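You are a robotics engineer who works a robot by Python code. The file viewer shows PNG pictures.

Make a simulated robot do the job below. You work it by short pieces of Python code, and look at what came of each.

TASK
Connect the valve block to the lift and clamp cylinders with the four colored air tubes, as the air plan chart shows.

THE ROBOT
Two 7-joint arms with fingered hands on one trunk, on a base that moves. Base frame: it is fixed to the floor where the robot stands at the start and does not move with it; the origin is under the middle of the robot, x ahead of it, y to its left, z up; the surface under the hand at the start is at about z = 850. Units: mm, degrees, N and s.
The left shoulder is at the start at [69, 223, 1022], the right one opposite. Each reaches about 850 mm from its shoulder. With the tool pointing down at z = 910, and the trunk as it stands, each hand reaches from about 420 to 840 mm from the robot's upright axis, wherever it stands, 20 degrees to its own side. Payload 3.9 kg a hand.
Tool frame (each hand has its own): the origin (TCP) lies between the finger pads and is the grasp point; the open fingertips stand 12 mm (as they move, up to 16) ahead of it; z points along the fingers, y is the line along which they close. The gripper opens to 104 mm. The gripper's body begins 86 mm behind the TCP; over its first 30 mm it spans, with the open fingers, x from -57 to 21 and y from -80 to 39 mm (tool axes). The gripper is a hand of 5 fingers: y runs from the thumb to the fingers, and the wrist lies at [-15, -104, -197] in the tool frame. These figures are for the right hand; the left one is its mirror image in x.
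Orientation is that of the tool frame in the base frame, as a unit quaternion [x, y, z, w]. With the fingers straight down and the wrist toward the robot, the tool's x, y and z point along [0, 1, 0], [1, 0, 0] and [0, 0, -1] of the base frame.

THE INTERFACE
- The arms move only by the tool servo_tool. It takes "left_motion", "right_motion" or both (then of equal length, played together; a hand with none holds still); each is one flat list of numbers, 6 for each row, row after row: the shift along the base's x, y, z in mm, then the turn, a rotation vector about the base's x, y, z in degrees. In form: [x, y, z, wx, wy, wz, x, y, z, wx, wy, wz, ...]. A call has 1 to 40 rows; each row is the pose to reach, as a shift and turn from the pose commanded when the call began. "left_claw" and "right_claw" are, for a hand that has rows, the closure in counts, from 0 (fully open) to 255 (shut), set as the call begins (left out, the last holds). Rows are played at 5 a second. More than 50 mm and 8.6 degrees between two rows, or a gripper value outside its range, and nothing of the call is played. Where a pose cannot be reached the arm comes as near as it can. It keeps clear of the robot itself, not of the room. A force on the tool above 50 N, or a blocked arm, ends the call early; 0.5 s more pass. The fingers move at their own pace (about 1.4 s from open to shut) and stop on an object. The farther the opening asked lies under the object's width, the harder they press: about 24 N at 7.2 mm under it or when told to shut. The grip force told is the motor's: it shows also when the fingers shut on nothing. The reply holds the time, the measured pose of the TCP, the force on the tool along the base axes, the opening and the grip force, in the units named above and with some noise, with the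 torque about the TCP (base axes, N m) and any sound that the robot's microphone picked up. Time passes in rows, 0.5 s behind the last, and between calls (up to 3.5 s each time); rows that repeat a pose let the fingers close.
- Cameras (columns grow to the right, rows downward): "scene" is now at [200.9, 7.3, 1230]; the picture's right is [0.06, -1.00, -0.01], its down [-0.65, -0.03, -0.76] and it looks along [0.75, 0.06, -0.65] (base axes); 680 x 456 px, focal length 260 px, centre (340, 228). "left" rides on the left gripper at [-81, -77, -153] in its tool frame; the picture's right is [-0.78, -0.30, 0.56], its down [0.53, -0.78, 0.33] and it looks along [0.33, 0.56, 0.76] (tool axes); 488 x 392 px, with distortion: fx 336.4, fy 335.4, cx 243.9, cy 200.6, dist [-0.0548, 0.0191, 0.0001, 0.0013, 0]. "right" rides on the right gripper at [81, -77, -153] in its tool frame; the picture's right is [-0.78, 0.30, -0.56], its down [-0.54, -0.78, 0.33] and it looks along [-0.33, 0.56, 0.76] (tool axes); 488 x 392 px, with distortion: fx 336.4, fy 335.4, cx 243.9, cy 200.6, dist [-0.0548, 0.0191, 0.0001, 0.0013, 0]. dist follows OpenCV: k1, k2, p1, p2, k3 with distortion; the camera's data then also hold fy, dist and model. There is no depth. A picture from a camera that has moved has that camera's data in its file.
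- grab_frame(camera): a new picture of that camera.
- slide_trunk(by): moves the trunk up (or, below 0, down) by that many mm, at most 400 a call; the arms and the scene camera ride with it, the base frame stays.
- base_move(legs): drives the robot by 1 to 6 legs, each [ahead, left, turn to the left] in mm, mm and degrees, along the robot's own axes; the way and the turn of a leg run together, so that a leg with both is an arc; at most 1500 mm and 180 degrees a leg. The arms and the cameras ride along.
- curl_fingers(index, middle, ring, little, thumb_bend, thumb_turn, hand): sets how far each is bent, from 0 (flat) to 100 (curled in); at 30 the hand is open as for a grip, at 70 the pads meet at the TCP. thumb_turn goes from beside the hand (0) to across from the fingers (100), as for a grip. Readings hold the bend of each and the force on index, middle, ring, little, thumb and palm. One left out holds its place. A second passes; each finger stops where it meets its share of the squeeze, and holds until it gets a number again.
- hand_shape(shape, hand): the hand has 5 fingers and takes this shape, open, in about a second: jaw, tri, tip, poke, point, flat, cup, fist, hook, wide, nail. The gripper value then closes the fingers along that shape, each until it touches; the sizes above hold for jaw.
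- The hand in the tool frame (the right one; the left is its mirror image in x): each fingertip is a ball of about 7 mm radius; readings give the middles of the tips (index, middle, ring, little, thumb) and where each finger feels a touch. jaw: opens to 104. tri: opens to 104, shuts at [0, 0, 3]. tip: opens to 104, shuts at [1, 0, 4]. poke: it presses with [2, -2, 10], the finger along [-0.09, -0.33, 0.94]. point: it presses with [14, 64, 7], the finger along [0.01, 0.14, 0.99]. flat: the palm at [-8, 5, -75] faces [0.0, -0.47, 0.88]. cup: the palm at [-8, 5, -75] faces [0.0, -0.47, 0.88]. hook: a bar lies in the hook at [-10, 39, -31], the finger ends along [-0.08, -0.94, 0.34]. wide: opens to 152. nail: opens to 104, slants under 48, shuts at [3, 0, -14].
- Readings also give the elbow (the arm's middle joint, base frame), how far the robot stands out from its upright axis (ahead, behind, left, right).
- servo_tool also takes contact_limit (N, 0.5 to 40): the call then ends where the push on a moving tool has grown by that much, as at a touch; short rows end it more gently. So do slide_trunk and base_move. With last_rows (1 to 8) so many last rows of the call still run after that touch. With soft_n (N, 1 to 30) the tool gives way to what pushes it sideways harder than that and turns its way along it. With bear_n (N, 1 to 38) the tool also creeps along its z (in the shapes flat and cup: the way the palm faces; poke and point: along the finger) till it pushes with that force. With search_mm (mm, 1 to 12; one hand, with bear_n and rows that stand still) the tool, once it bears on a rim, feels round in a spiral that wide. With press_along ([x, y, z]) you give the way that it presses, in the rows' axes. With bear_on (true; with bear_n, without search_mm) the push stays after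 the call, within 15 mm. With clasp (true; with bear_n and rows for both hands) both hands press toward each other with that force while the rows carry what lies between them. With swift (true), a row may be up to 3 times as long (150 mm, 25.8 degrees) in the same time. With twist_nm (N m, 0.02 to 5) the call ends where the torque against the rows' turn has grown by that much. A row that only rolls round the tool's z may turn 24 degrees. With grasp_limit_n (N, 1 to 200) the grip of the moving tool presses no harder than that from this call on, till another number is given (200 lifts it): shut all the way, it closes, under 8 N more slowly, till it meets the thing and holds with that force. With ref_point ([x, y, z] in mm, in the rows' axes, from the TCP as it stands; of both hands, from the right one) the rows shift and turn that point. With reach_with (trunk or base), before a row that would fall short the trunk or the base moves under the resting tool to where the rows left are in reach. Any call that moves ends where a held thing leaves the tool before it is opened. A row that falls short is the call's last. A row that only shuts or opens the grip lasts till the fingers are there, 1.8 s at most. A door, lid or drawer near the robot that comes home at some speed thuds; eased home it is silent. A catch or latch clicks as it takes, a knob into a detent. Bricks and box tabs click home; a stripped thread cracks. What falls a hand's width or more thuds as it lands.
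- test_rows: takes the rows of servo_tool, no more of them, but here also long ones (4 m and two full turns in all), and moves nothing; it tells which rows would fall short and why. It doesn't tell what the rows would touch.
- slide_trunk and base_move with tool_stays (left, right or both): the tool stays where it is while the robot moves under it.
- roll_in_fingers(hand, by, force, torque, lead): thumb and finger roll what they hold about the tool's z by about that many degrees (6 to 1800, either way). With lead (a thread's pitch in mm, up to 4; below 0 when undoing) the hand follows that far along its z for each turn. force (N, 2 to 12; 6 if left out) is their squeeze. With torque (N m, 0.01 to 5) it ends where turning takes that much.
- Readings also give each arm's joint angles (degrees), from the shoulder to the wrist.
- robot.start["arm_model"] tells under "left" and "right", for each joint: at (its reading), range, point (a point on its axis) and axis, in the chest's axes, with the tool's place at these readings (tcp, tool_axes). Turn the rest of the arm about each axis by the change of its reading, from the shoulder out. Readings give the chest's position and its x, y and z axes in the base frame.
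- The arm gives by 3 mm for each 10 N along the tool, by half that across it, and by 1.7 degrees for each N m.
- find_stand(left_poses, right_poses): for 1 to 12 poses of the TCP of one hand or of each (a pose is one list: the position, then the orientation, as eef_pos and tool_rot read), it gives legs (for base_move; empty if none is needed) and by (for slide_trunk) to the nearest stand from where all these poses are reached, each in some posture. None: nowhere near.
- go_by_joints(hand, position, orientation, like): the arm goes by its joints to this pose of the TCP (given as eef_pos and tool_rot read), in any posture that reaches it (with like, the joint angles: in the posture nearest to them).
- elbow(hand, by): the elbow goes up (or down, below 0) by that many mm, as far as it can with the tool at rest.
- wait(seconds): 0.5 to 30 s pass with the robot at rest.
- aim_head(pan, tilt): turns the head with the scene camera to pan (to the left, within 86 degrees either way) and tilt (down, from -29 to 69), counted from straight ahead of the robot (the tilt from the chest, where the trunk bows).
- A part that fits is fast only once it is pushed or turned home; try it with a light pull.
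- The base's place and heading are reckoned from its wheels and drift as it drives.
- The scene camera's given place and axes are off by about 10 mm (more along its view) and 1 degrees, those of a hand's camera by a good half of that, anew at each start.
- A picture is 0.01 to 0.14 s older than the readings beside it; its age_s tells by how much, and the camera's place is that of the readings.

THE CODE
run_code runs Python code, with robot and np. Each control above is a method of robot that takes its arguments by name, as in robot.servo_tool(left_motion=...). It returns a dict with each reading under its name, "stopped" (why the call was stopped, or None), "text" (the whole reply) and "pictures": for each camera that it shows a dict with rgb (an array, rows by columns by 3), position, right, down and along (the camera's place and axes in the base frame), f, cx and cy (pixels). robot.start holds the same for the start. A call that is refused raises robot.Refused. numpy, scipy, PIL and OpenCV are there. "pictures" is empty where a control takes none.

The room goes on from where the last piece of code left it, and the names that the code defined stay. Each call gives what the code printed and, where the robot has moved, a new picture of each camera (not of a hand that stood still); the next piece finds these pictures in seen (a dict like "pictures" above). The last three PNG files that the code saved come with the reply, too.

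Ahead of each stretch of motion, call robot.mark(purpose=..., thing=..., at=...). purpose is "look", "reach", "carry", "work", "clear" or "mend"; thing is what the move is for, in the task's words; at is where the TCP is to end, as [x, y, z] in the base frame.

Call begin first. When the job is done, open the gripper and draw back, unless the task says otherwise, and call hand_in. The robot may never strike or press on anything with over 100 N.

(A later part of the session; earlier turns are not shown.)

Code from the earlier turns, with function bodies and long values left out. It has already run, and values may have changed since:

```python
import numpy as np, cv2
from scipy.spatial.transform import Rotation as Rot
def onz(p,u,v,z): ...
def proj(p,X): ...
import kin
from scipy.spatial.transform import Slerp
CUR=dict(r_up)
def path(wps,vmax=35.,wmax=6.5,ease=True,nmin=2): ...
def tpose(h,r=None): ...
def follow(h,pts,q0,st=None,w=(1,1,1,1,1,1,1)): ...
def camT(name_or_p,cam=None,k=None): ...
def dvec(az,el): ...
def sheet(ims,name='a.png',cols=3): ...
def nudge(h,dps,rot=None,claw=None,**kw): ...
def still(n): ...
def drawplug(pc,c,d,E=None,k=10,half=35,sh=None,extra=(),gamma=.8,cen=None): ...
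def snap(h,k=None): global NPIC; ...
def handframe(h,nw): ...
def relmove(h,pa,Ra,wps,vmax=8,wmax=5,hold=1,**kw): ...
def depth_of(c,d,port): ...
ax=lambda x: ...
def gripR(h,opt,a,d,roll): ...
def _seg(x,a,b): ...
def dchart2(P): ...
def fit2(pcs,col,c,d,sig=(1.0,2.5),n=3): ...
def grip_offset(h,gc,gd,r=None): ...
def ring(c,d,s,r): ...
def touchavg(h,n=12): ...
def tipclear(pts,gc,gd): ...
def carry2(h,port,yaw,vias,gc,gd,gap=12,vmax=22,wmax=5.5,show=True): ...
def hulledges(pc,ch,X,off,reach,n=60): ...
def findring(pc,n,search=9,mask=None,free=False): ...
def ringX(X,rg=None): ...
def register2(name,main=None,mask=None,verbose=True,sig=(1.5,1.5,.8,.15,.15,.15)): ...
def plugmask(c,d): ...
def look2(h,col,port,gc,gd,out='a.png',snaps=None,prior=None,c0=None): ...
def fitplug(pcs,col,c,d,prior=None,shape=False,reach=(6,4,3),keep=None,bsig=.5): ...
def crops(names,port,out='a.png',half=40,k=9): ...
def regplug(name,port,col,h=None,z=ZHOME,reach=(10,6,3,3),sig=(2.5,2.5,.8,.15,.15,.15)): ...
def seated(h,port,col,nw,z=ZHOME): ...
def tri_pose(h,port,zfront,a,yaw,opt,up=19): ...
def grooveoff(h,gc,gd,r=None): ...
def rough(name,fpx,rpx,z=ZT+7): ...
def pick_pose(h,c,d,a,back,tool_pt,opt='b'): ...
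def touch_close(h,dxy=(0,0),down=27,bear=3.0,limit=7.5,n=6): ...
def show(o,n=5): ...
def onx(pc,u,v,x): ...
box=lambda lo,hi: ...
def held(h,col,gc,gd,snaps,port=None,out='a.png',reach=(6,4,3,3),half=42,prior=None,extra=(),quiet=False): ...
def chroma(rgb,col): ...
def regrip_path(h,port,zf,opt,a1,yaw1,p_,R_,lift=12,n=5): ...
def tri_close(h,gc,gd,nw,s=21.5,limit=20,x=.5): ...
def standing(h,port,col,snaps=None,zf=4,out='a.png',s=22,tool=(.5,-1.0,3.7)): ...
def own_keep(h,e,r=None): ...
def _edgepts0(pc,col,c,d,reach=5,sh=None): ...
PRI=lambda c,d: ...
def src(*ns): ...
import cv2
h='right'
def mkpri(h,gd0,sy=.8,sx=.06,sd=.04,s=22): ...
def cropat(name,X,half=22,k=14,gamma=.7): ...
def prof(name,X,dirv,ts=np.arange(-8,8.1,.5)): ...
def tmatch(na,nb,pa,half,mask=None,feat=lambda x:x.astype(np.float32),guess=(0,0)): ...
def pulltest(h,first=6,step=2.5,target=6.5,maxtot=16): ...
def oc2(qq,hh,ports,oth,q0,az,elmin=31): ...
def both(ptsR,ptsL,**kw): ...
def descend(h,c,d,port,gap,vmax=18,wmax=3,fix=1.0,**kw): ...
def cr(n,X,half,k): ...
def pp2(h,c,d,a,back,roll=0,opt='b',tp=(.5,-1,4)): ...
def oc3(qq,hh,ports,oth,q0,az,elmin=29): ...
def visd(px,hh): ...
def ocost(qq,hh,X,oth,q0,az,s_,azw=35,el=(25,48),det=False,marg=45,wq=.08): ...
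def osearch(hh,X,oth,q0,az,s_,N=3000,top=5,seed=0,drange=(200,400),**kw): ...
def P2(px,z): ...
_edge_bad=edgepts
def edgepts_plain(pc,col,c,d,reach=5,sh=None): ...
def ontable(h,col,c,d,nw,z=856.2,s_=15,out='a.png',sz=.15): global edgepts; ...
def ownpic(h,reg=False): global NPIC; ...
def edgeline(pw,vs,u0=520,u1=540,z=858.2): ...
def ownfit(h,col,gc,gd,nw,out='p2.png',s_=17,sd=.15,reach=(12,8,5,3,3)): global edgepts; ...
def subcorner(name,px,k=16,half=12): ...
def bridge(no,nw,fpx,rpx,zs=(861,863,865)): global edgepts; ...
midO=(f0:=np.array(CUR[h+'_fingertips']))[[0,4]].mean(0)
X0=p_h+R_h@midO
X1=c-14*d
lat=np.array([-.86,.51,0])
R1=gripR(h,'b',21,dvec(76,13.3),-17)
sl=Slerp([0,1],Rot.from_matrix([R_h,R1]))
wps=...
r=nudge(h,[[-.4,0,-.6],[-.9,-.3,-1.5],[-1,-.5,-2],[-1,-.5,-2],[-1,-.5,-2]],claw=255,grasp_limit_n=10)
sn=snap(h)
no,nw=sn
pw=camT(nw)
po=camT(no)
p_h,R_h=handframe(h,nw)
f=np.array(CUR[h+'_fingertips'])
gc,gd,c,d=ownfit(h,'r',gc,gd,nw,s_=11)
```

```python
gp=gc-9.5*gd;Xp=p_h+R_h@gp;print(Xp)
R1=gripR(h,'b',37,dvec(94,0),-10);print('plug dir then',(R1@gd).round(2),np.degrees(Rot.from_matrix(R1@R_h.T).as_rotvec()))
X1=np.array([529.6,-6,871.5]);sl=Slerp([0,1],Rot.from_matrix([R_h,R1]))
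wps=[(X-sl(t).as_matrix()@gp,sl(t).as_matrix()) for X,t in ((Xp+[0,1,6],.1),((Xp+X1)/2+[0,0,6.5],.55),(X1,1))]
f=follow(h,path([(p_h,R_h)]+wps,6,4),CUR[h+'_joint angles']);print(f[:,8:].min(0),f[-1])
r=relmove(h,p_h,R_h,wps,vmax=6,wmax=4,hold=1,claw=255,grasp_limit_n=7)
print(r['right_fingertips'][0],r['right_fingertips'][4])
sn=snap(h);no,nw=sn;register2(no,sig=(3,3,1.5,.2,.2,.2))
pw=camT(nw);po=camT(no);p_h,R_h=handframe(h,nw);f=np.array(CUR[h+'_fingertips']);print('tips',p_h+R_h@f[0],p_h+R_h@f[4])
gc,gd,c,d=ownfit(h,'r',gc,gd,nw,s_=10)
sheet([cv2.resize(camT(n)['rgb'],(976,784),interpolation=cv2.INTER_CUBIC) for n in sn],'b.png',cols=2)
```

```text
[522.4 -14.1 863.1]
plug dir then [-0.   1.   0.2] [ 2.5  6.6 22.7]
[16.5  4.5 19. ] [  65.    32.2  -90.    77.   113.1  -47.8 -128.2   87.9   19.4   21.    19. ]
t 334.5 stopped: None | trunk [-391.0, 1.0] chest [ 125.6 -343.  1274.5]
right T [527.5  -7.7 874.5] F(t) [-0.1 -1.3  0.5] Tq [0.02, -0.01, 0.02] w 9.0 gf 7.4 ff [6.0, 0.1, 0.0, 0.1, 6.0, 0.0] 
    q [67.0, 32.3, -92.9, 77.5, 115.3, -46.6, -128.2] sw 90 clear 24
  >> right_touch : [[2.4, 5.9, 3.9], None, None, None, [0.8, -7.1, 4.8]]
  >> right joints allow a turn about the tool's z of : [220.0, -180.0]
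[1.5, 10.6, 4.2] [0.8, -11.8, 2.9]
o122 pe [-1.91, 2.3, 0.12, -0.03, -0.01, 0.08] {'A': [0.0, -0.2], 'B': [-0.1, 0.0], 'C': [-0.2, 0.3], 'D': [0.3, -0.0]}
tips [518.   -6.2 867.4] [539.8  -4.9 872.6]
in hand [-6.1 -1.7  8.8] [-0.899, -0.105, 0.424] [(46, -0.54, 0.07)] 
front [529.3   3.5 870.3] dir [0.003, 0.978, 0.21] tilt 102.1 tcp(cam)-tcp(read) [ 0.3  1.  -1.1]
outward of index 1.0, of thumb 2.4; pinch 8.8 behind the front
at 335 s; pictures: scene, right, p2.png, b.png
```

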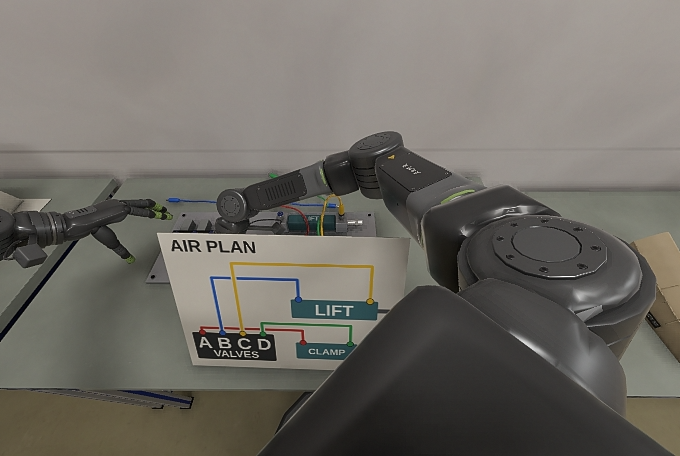

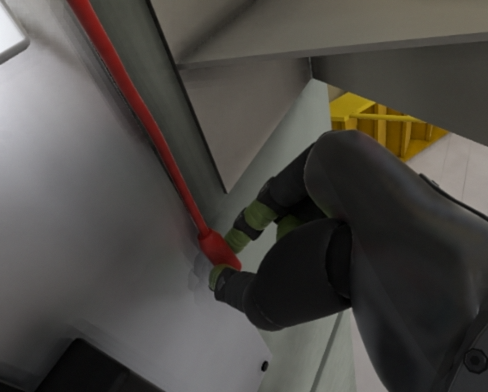

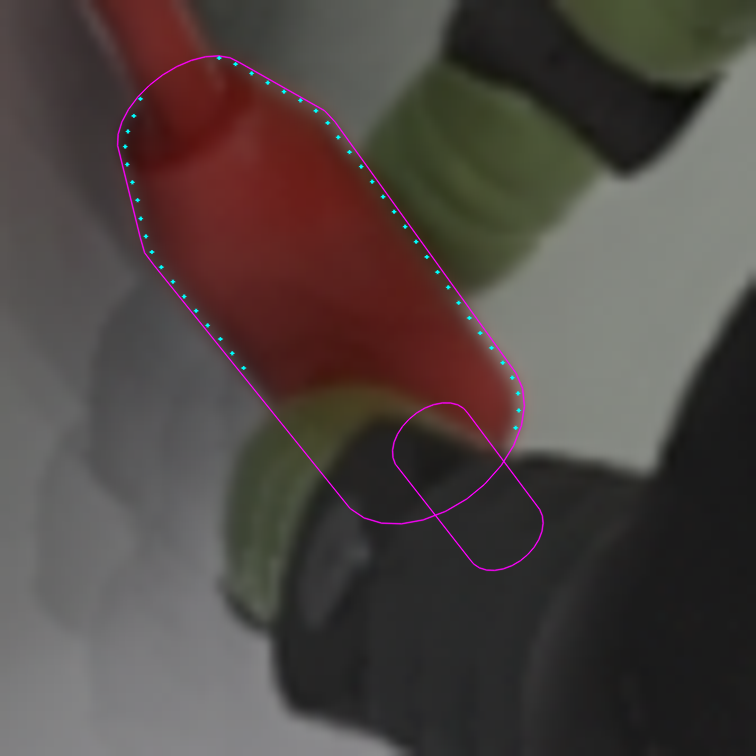

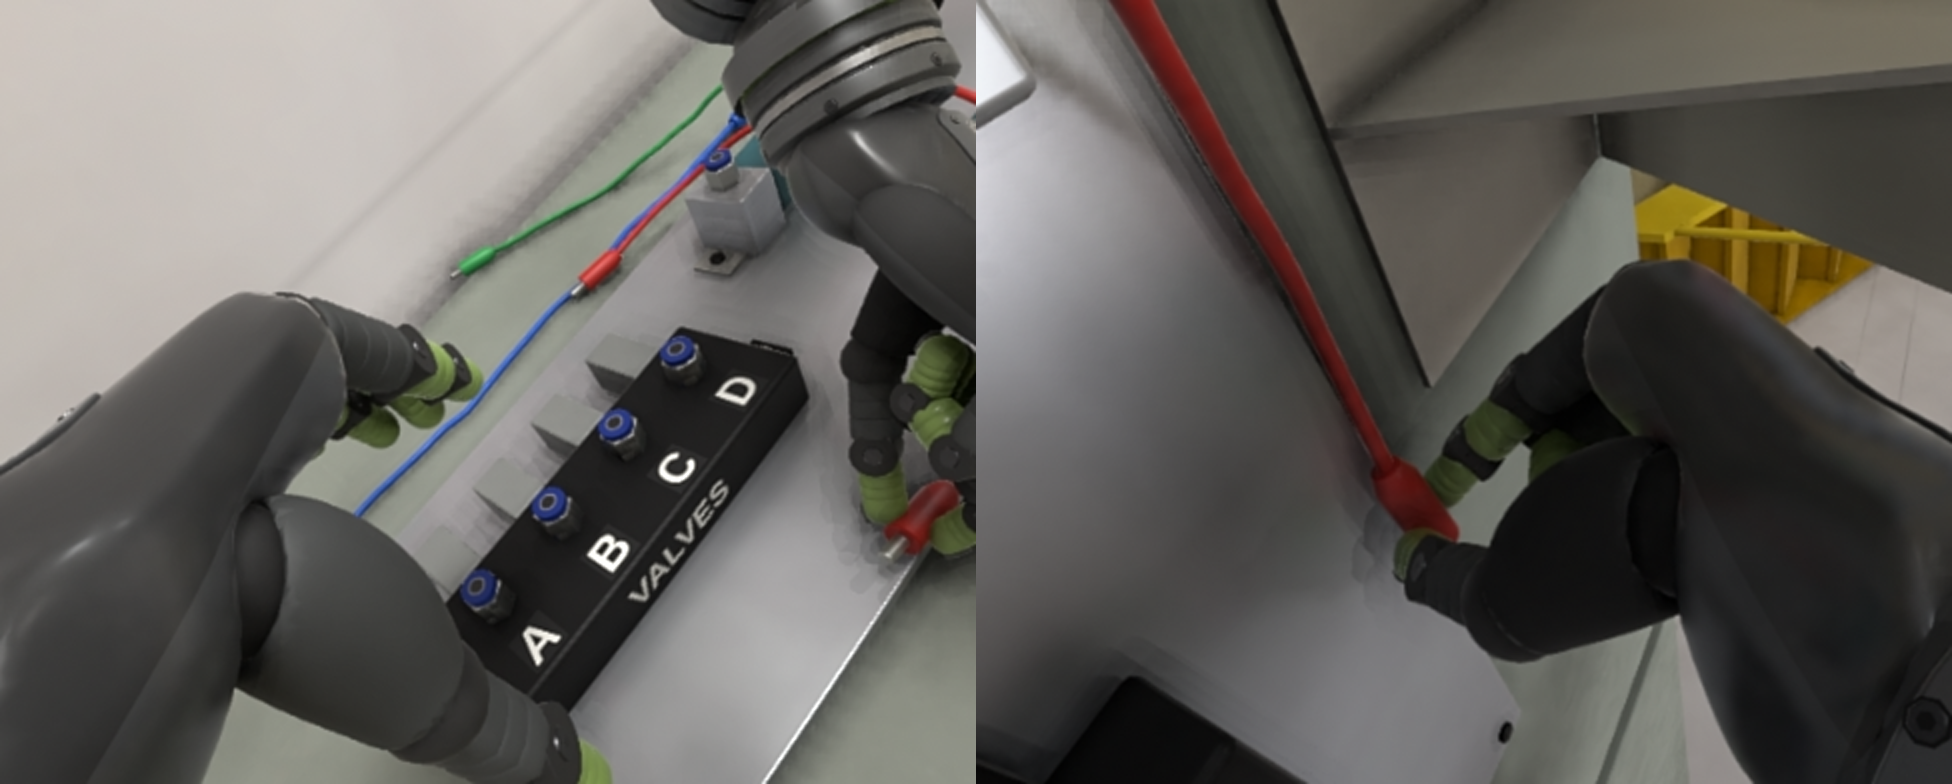

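```python
print('corner',onz(pw,(1431-976)/2,386/2,851.5),'edge',[onz(pw,(x-976)/2,y/2,858.2) for x,y in ((1118,20),(1255,275),(1350,425),(1520,705))])
print('plug at s=9,26',c-9*d,c-26*d)
edgepts=edgepts_plain
o=fitplug([po],'r',c+[2,1,0],d,prior=lambda c_,d_:[((c_-26*d_)[2]-865.3)/.4,(d_[2]-.2)/.05],reach=(8,5,3));print(o[0],o[1].round(2),o[4],o[0]-9*o[1])
edgepts=_edge_bad
sheet([drawplug(po,o[0],o[1],o[3][0],k=9,half=42)],'a.png')
```

```text
corner [489.8 -17.5 851.5] edge [array([ 529.5, -142.8,  858.2]), array([530.8, -93. , 858.2]), array([528.6, -43.3, 858.2]), array([523.7, 166.9, 858.2])]
plug at s=9,26 [529.2  -5.3 868.4] [529.2 -22.  864.9]
[530.4   6.8 870.2] [0.  1.  0.2] [(61, -0.84, 0.21)] [530.3  -2.1 868.5]
at 335 s; pictures: a.png
```

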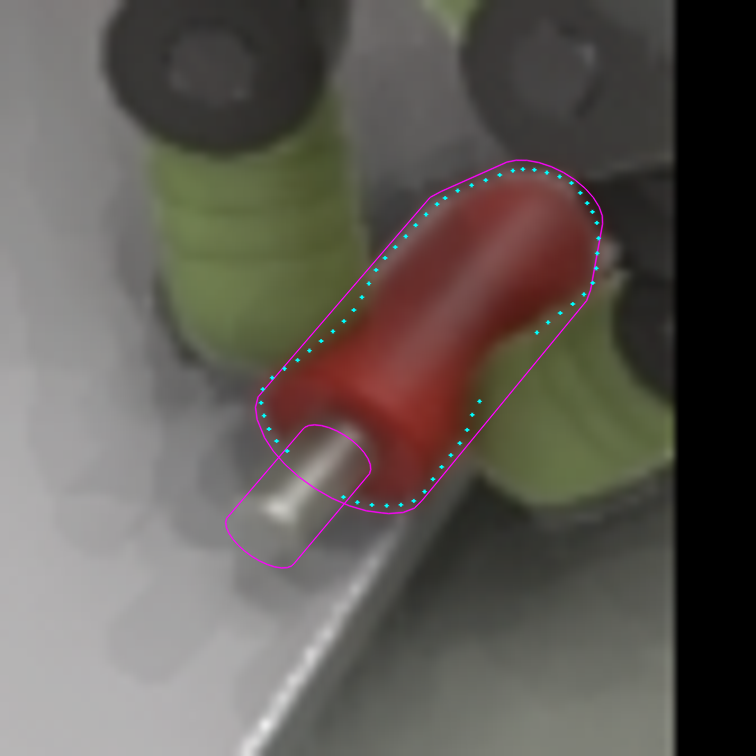

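```python
r=nudge(h,[[1,0,0],[2,0,-1],[2,0,-2],[2,0,-2],[2,0,-2],[2,0,-2],[2,0,-2],[2,0,-2],[2,0,-2]],claw=255,grasp_limit_n=4.5,bear_n=8,press_along=[0,0,-1])
print(r['right_fingertips'][0],r['right_fingertips'][4])
sn=snap(h);no,nw=sn;register2(no,sig=(3,3,1.5,.2,.2,.2))
pw=camT(nw);po=camT(no);p_h,R_h=handframe(h,nw);f=np.array(CUR[h+'_fingertips']);print('tips',p_h+R_h@f[0],p_h+R_h@f[4])
gd_=np.array([-.81,-.08,.58]);gc,gd,c,d=ownfit(h,'r',f[[0,4]].mean(0)+9*gd_,gd_,nw,s_=10)
sheet([cropat(no,c+[1,2,0],42,9,.6)],'a.png')
```

```text
t 336.5 stopped: None | trunk [-391.0, 1.0] chest [ 125.4 -342.9 1273.9]
right T [529.   -5.7 870.4] F(t) [-0.7 -0.8  6.8] Tq [0.01, 0.01, -0.02] w 10.4 gf 4.4 ff [5.4, 0.1, 0.0, 0.1, 6.5, 0.1] 
    q [66.0, 31.8, -92.3, 76.1, 115.5, -46.8, -129.5] sw 90 clear 19
  >> left_mean force : [-0.07, -0.06, 0.25]
  >> right_mean force : [-0.63, -1.21, 7.88]
  >> right_touch : [[2.2, 6.3, 3.8], None, None, None, [0.7, -6.7, 3.9]]
  >> right joints allow a turn about the tool's z of : [220.0, -180.0]
[1.5, 10.6, 4.2] [0.4, -12.5, 1.4]
o123 pe [-1.82, 2.42, 0.29, -0.03, -0.02, 0.07] {'A': [0.1, -0.3], 'B': [-0.2, 0.1], 'C': [-0.1, 0.3], 'D': [0.2, -0.0]}
tips [518.1  -6.4 862.7] [540.4  -5.7 869.3]
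in hand [-5.6 -2.1  9.5] [-0.772, -0.119, 0.624] [(44, -0.56, 0.12)] 
front [530.    3.3 864.7] dir [0.055, 0.998, -0.016] tilt 89.1 tcp(cam)-tcp(read) [-1.1 -1.4 -1.8]
outward of index -0.2, of thumb 2.7; pinch 9.4 behind the front
at 337 s; pictures: scene, right, p2.png, a.png
```

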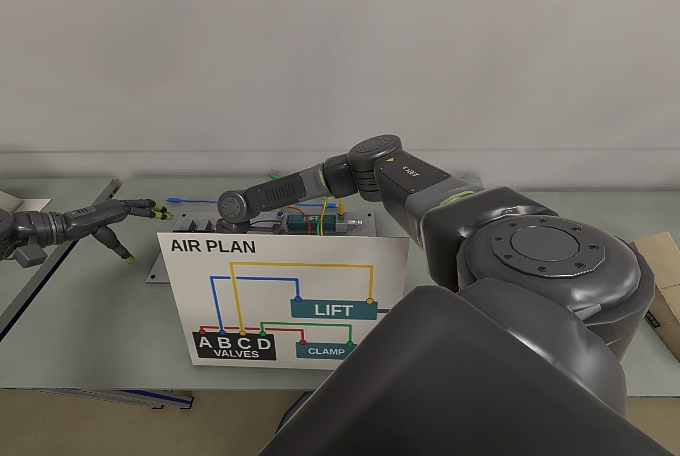

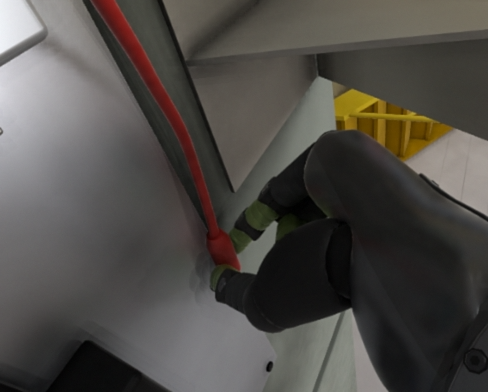

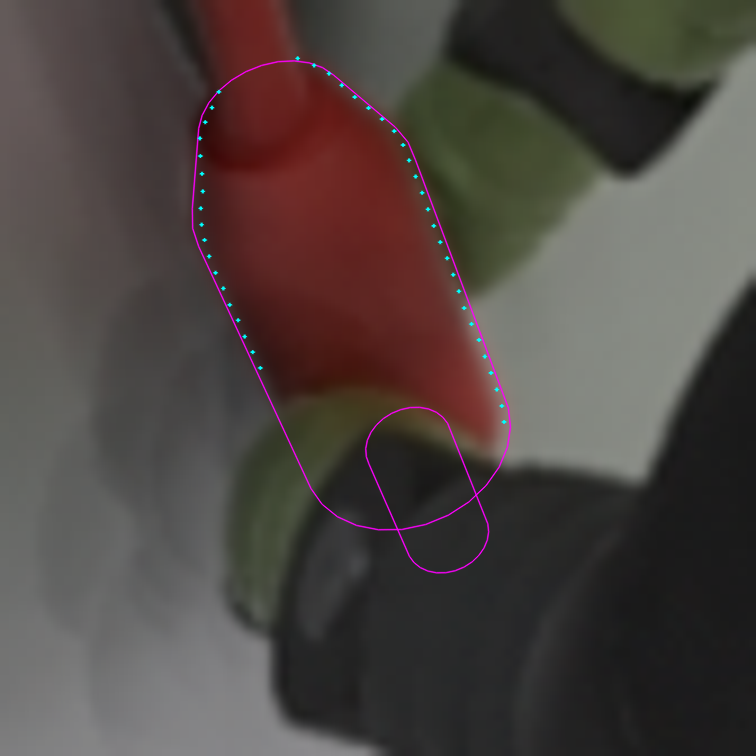

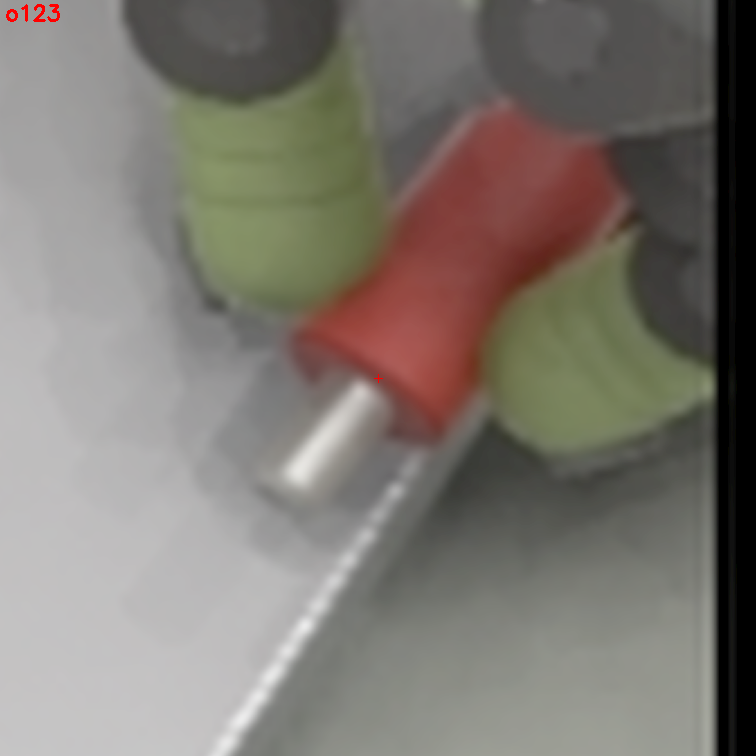

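```python
r=nudge(h,still(5),bear_n=10.5,press_along=[0,0,-1])
print(r['right_fingertips'][0],r['right_fingertips'][4])
r=nudge(h,[[0,0,3],[0,0,7],[0,-1,13],[0,-2,19]],claw=255,grasp_limit_n=13)
print(r['right_fingertips'][0],r['right_fingertips'][4])
sn=snap(h);no,nw=sn;register2(no,sig=(3,3,1.5,.2,.2,.2))
pw=camT(nw);po=camT(no);p_h,R_h=handframe(h,nw);f=np.array(CUR[h+'_fingertips']);print('tips',p_h+R_h@f[0],p_h+R_h@f[4])
gc,gd,c,d=ownfit(h,'r',gc,gd,nw,s_=10)
sheet([cropat(no,c+[1,2,0],42,9,.6)],'a.png')
```

```text
t 337.8 stopped: None | trunk [-391.0, 1.0] chest [ 125.2 -343.  1273.9]
right T [528.7  -6.1 868.8] F(t) [-0.9 -1.   8.8] Tq [0.02, -0.01, -0.04] w 10.4 gf 4.6 ff [5.8, 0.0, 0.1, 0.1, 7.0, 0.0] 
    q [65.9, 31.7, -92.2, 75.9, 115.6, -46.8, -129.7] sw 90 clear 19
  >> left_mean force : [0.02, -0.18, -0.01]
  >> right_mean force : [-0.74, -1.47, 8.91]
  >> right_touch : [[1.8, 7.8, 4.0], None, None, None, [0.8, -8.0, 3.7]]
  >> right joints allow a turn about the tool's z of : [210.0, -180.0]
[1.5, 10.6, 4.2] [0.8, -13.3, 2.0]
t 339.1 stopped: None | trunk [-391.0, 1.0] chest [ 126.8 -342.3 1276.2]
right T [530.4  -9.7 883.7] F(t) [-0.2  0.4  0. ] Tq [-0.01, 0.01, -0.01] w 9.1 gf 12.9 ff [10.4, 0.1, 0.1, 0.0, 10.6, 0.1] 
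    q [67.2, 33.1, -92.0, 78.5, 114.7, -47.5, -127.3] sw 90 clear 28
  >> right_touch : [[1.8, 5.6, 4.4], None, None, None, [1.8, -6.2, 4.5]]
  >> right joints allow a turn about the tool's z of : [230.0, -180.0]
[0.6, 9.6, 4.0] [2.2, -12.6, 3.1]
o124 pe [-1.87, 2.33, 0.2, -0.03, -0.01, 0.08] {'A': [0.0, -0.2], 'B': [-0.2, 0.1], 'C': [-0.2, 0.2], 'D': [0.3, -0.0]}
tips [521.3  -8.5 876.9] [543.3  -8.8 880.4]
in hand [-4.  -3.   8.4] [-0.78, -0.146, 0.609] [(45, -0.49, 0.06)] 
front [533.4  -1.4 878.2] dir [0.08, 0.997, 0.002] tilt 90.1 tcp(cam)-tcp(read) [-0.1 -0.1 -1.6]
outward of index 0.8, of thumb 0.6; pinch 7.4 behind the front
at 339 s; pictures: scene, right, p2.png, a.png
```

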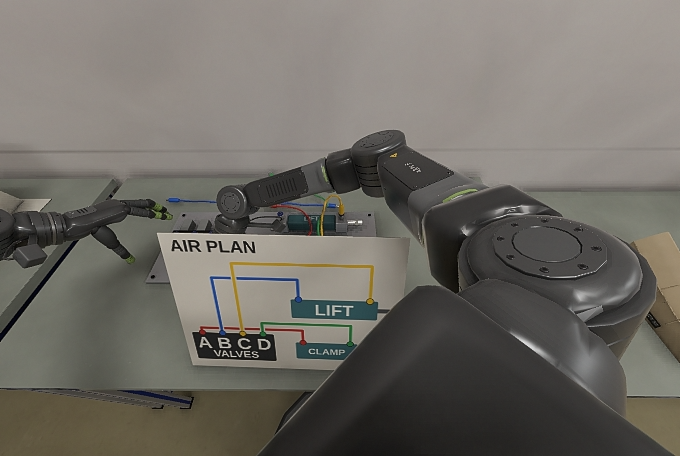

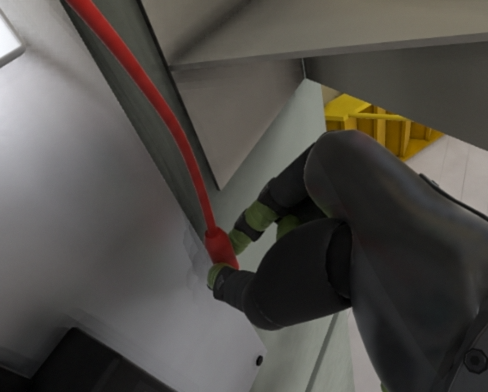

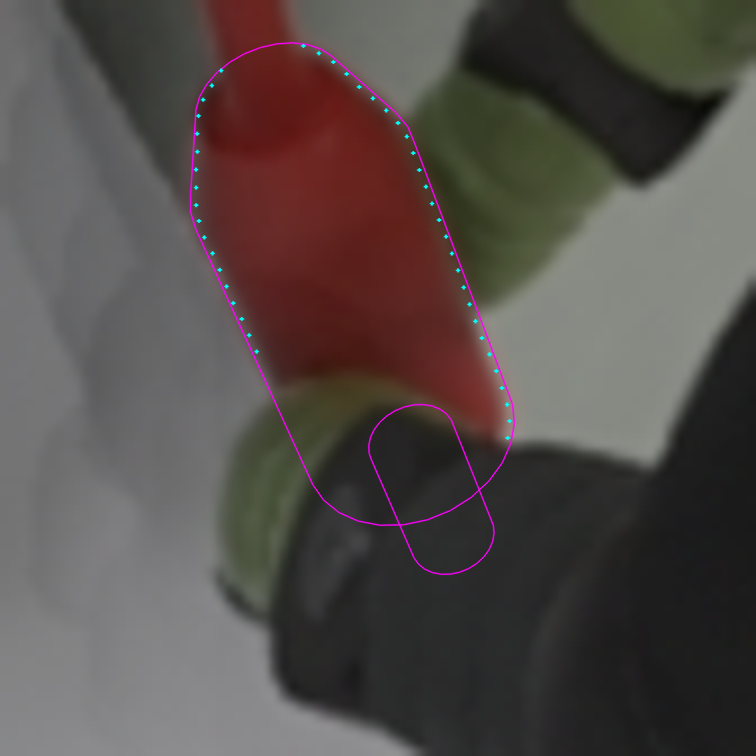

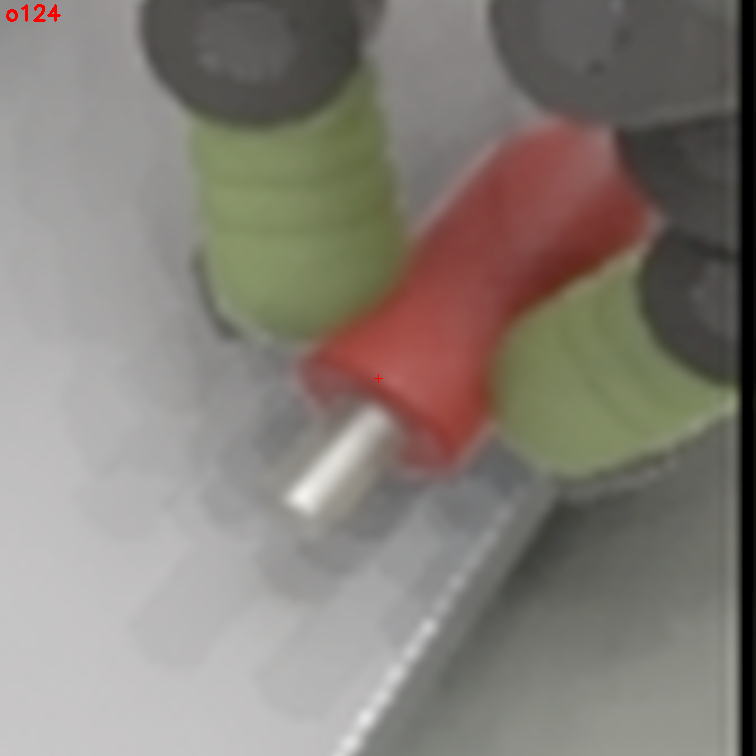

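```python
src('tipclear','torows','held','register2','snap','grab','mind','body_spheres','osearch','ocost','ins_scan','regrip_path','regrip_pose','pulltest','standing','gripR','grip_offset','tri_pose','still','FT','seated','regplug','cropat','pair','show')
import inspect
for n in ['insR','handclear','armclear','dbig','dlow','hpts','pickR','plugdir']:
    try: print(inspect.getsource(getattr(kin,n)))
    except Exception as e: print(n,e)
print(tpose('right'),tpose('left'))
```

```text
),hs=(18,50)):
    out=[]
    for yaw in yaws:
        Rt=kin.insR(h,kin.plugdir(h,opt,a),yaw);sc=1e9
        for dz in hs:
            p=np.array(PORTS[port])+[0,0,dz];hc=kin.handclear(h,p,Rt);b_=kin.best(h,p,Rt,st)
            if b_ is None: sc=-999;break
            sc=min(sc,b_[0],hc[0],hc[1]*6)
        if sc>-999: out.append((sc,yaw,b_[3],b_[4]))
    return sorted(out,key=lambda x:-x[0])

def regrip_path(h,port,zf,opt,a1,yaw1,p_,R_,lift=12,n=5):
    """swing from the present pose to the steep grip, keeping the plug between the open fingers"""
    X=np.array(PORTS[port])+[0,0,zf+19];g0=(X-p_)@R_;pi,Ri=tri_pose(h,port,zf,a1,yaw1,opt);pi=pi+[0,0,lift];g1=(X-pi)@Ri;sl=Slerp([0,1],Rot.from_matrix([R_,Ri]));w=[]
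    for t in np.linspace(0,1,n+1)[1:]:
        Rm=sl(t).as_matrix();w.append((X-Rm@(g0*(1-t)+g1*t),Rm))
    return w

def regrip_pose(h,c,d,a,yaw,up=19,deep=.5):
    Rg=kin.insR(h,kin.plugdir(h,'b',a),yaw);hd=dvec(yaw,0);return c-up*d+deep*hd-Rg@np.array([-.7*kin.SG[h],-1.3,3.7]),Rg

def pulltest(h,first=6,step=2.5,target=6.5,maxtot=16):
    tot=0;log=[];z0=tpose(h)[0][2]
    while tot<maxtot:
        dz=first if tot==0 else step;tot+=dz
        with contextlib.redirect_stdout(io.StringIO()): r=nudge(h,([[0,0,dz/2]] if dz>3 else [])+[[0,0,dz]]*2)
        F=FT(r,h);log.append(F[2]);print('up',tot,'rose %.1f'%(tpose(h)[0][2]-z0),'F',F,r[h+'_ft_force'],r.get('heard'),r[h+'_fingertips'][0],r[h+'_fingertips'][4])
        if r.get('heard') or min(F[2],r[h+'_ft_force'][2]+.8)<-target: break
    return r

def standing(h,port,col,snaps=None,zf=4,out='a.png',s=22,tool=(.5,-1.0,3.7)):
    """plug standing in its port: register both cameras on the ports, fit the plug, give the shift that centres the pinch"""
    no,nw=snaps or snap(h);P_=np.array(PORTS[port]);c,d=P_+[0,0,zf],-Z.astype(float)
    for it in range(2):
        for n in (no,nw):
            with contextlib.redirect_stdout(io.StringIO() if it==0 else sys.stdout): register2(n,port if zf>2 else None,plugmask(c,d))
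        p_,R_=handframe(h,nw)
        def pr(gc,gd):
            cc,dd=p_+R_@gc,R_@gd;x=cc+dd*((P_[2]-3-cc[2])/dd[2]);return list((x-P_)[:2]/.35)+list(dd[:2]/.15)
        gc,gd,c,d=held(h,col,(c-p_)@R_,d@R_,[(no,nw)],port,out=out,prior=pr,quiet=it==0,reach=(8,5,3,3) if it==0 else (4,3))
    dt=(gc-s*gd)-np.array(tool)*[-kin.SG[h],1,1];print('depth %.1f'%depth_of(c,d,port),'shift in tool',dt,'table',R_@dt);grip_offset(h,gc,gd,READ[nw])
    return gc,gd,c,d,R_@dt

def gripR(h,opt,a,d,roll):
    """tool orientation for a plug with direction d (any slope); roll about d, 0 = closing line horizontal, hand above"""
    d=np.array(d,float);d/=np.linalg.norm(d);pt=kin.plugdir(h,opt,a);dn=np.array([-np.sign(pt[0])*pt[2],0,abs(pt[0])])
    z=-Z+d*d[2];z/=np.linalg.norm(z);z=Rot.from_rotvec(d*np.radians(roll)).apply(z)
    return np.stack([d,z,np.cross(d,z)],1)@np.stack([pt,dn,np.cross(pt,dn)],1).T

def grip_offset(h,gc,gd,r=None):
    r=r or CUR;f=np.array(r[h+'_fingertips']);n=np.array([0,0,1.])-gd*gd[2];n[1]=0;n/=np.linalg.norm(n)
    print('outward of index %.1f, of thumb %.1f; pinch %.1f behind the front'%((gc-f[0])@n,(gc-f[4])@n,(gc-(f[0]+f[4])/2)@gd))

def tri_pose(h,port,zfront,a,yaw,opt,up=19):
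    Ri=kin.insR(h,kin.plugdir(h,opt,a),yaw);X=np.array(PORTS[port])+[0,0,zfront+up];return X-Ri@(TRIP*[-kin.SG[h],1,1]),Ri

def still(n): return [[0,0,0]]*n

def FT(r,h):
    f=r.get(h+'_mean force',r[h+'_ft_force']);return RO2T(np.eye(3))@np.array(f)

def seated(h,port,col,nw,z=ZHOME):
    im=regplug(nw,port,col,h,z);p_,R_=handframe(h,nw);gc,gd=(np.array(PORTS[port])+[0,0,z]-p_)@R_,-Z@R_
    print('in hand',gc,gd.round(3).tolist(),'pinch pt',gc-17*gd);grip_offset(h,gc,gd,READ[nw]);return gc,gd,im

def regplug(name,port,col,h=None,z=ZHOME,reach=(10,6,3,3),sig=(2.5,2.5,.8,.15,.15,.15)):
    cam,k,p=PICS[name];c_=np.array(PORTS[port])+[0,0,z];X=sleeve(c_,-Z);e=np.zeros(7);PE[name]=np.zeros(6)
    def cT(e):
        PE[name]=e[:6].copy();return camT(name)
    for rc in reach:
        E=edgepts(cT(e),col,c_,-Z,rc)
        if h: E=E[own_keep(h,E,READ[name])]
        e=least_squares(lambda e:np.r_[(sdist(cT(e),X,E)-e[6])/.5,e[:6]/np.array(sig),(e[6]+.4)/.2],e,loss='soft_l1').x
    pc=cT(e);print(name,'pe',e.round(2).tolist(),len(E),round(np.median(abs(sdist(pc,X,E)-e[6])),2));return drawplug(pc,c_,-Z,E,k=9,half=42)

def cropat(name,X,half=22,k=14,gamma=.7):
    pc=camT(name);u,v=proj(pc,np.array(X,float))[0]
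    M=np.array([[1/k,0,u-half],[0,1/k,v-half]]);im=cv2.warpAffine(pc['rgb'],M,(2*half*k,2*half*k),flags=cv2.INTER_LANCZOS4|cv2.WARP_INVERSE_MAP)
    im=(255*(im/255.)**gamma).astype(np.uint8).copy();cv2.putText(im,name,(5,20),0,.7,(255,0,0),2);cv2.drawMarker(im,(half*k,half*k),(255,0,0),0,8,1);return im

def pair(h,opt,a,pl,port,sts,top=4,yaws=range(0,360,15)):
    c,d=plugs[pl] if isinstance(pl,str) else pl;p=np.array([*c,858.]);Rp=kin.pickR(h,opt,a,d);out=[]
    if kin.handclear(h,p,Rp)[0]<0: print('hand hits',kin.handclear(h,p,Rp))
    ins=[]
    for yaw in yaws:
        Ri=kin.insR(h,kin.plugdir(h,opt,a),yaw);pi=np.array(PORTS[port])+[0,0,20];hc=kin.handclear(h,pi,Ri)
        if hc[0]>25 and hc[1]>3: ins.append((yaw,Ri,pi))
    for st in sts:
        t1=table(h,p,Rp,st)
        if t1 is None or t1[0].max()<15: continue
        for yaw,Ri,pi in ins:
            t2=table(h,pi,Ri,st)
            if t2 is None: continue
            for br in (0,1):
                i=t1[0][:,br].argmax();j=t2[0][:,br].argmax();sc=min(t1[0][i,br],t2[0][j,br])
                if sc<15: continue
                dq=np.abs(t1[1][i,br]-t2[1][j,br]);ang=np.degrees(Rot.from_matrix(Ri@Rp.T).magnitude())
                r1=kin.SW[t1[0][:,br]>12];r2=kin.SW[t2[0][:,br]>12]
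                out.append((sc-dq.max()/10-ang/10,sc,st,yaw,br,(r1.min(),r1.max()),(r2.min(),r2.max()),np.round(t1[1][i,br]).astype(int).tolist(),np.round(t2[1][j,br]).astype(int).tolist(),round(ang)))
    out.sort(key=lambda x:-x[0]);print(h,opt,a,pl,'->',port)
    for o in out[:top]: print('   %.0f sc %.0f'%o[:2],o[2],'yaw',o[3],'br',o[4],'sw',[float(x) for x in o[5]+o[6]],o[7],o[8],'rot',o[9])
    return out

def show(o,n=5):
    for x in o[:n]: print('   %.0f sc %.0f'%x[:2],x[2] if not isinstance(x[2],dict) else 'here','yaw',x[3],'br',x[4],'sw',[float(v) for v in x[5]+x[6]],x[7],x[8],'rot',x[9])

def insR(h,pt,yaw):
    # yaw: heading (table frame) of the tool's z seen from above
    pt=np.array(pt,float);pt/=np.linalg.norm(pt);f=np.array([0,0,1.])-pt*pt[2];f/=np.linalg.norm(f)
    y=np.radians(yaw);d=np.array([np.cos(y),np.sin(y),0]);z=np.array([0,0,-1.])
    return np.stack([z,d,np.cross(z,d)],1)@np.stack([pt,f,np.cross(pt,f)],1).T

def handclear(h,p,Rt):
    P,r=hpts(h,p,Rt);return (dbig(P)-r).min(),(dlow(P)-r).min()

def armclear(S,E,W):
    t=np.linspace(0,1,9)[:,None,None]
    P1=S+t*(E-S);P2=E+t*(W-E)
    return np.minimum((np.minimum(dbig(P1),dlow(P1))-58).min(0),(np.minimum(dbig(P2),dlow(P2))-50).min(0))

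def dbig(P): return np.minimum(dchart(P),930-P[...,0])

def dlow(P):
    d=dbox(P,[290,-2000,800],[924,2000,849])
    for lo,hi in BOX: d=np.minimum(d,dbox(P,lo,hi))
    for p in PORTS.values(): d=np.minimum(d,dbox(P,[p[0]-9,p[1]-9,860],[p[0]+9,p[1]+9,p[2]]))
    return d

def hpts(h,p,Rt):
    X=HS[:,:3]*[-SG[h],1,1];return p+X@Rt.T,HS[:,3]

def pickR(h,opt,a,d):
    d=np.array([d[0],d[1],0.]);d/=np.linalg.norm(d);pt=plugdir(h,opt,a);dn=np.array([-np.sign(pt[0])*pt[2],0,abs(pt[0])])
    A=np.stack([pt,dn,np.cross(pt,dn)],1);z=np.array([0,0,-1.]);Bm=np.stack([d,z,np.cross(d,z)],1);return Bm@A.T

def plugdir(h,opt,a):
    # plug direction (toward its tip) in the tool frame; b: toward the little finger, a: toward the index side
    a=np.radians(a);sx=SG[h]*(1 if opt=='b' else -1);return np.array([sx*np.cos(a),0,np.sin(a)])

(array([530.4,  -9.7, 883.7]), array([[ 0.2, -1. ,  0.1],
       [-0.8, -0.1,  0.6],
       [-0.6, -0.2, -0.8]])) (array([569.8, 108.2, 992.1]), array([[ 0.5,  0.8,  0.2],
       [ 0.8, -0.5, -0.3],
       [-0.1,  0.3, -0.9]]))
at 339 s; pictures: none, as the robot has not moved
```

```python
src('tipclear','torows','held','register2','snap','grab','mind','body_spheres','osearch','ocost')
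np.set_printoptions(precision=2,suppress=True,linewidth=170)
print(gc,gd,kin.BOX)
```

```text
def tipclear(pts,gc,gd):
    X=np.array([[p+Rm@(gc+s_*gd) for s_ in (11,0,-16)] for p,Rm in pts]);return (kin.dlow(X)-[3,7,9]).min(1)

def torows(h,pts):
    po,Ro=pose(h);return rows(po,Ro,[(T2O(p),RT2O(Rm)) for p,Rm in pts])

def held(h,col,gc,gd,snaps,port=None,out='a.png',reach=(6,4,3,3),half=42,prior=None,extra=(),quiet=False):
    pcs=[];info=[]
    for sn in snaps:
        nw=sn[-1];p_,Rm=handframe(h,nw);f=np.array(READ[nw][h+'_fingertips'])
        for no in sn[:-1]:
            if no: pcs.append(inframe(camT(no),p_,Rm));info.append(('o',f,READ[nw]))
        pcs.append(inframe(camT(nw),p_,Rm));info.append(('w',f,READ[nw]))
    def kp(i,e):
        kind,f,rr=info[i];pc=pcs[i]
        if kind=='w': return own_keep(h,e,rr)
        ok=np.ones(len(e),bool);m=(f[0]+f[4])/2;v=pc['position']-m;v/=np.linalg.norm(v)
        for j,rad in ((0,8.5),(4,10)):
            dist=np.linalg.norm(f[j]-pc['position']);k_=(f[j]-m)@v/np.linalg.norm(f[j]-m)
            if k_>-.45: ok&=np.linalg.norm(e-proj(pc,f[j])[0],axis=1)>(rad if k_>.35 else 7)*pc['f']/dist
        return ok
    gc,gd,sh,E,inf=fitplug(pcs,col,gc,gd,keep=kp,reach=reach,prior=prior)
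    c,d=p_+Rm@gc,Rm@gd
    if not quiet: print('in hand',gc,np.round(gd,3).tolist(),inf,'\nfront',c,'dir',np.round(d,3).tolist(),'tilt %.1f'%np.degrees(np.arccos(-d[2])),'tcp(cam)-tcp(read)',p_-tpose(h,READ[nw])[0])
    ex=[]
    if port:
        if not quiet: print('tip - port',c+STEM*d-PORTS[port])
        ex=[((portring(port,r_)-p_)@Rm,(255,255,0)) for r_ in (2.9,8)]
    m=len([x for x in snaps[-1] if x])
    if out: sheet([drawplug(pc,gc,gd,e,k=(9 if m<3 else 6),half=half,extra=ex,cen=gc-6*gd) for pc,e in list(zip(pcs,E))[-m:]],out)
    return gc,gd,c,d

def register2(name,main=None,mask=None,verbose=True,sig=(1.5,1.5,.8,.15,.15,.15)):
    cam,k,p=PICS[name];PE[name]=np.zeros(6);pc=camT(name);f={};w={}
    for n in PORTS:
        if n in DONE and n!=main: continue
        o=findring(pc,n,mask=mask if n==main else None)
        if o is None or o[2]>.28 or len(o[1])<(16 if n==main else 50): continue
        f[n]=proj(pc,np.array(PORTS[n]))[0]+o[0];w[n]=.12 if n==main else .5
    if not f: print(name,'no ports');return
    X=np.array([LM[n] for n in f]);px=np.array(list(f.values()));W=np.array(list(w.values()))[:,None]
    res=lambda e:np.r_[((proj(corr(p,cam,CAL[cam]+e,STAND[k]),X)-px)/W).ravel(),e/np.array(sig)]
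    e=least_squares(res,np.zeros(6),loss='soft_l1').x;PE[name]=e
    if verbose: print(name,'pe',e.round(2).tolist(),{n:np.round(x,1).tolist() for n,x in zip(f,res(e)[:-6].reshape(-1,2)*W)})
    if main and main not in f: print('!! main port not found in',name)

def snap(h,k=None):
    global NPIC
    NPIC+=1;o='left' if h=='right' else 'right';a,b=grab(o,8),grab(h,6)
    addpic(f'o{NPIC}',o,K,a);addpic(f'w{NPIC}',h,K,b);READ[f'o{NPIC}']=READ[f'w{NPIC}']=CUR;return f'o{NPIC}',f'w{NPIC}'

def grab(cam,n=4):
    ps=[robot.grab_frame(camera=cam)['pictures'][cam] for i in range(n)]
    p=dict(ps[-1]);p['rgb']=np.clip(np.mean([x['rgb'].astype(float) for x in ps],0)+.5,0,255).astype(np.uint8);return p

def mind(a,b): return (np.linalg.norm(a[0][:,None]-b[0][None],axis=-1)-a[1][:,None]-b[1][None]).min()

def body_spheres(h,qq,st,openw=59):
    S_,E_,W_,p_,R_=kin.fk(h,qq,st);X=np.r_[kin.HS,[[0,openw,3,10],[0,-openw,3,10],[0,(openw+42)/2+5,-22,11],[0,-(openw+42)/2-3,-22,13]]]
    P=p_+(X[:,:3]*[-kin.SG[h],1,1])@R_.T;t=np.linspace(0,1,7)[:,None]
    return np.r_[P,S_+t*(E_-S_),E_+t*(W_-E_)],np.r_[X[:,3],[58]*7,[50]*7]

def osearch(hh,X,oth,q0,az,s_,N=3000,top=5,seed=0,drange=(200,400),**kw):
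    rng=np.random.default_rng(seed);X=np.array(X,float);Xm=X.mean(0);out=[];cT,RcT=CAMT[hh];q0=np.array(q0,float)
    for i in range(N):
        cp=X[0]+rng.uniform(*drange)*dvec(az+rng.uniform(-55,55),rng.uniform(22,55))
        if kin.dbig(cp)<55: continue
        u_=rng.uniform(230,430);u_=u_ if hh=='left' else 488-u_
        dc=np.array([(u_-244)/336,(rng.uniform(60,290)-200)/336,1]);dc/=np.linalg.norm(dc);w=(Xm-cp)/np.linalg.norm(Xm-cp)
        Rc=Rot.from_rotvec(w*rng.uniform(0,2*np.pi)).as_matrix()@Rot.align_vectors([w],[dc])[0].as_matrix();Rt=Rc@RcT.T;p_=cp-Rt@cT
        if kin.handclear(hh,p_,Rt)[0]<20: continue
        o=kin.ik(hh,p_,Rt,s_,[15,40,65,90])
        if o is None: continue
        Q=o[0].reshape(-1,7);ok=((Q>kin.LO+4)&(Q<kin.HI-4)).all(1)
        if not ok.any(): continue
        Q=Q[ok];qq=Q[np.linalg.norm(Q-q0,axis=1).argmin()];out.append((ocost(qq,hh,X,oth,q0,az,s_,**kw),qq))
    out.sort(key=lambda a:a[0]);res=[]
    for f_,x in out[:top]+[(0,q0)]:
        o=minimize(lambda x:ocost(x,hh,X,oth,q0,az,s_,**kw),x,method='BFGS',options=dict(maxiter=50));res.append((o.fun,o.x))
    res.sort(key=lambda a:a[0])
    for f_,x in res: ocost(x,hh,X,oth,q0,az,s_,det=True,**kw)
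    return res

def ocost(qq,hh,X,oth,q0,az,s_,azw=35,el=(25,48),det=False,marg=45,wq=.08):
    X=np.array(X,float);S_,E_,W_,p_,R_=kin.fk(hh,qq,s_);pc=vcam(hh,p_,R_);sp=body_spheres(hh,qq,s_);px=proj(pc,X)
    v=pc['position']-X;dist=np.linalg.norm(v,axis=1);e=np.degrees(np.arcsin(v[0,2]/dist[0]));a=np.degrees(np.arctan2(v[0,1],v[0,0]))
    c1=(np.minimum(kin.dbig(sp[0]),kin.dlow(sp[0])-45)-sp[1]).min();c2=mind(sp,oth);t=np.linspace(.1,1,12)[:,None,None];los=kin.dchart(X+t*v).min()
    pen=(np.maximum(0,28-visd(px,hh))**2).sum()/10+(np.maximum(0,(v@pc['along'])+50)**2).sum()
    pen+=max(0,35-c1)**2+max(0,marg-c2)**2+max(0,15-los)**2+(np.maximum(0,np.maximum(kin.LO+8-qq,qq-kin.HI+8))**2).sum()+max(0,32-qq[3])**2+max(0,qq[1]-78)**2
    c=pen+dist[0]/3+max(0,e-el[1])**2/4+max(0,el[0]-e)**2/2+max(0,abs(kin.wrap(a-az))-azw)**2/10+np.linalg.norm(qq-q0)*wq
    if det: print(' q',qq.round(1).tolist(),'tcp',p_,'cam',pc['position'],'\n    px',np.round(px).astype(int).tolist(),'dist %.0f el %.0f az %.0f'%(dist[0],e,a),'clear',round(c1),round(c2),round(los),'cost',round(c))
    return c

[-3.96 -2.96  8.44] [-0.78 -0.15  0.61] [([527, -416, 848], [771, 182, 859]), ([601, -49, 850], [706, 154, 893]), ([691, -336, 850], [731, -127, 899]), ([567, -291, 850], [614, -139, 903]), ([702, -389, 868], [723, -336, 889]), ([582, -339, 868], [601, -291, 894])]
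at 339 s; pictures: none, as the robot has not moved
```

```python
from PIL import Image
for c_ in ('scene','left','right'):
    r_=robot.grab_frame(camera=c_);im=r_['pictures'][c_]['rgb'];Image.fromarray(im).resize((im.shape[1]*2,im.shape[0]*2),Image.LANCZOS).save(c_+'_now.png')
```

```text
at 339 s; pictures: scene_now.png, left_now.png, right_now.png
```

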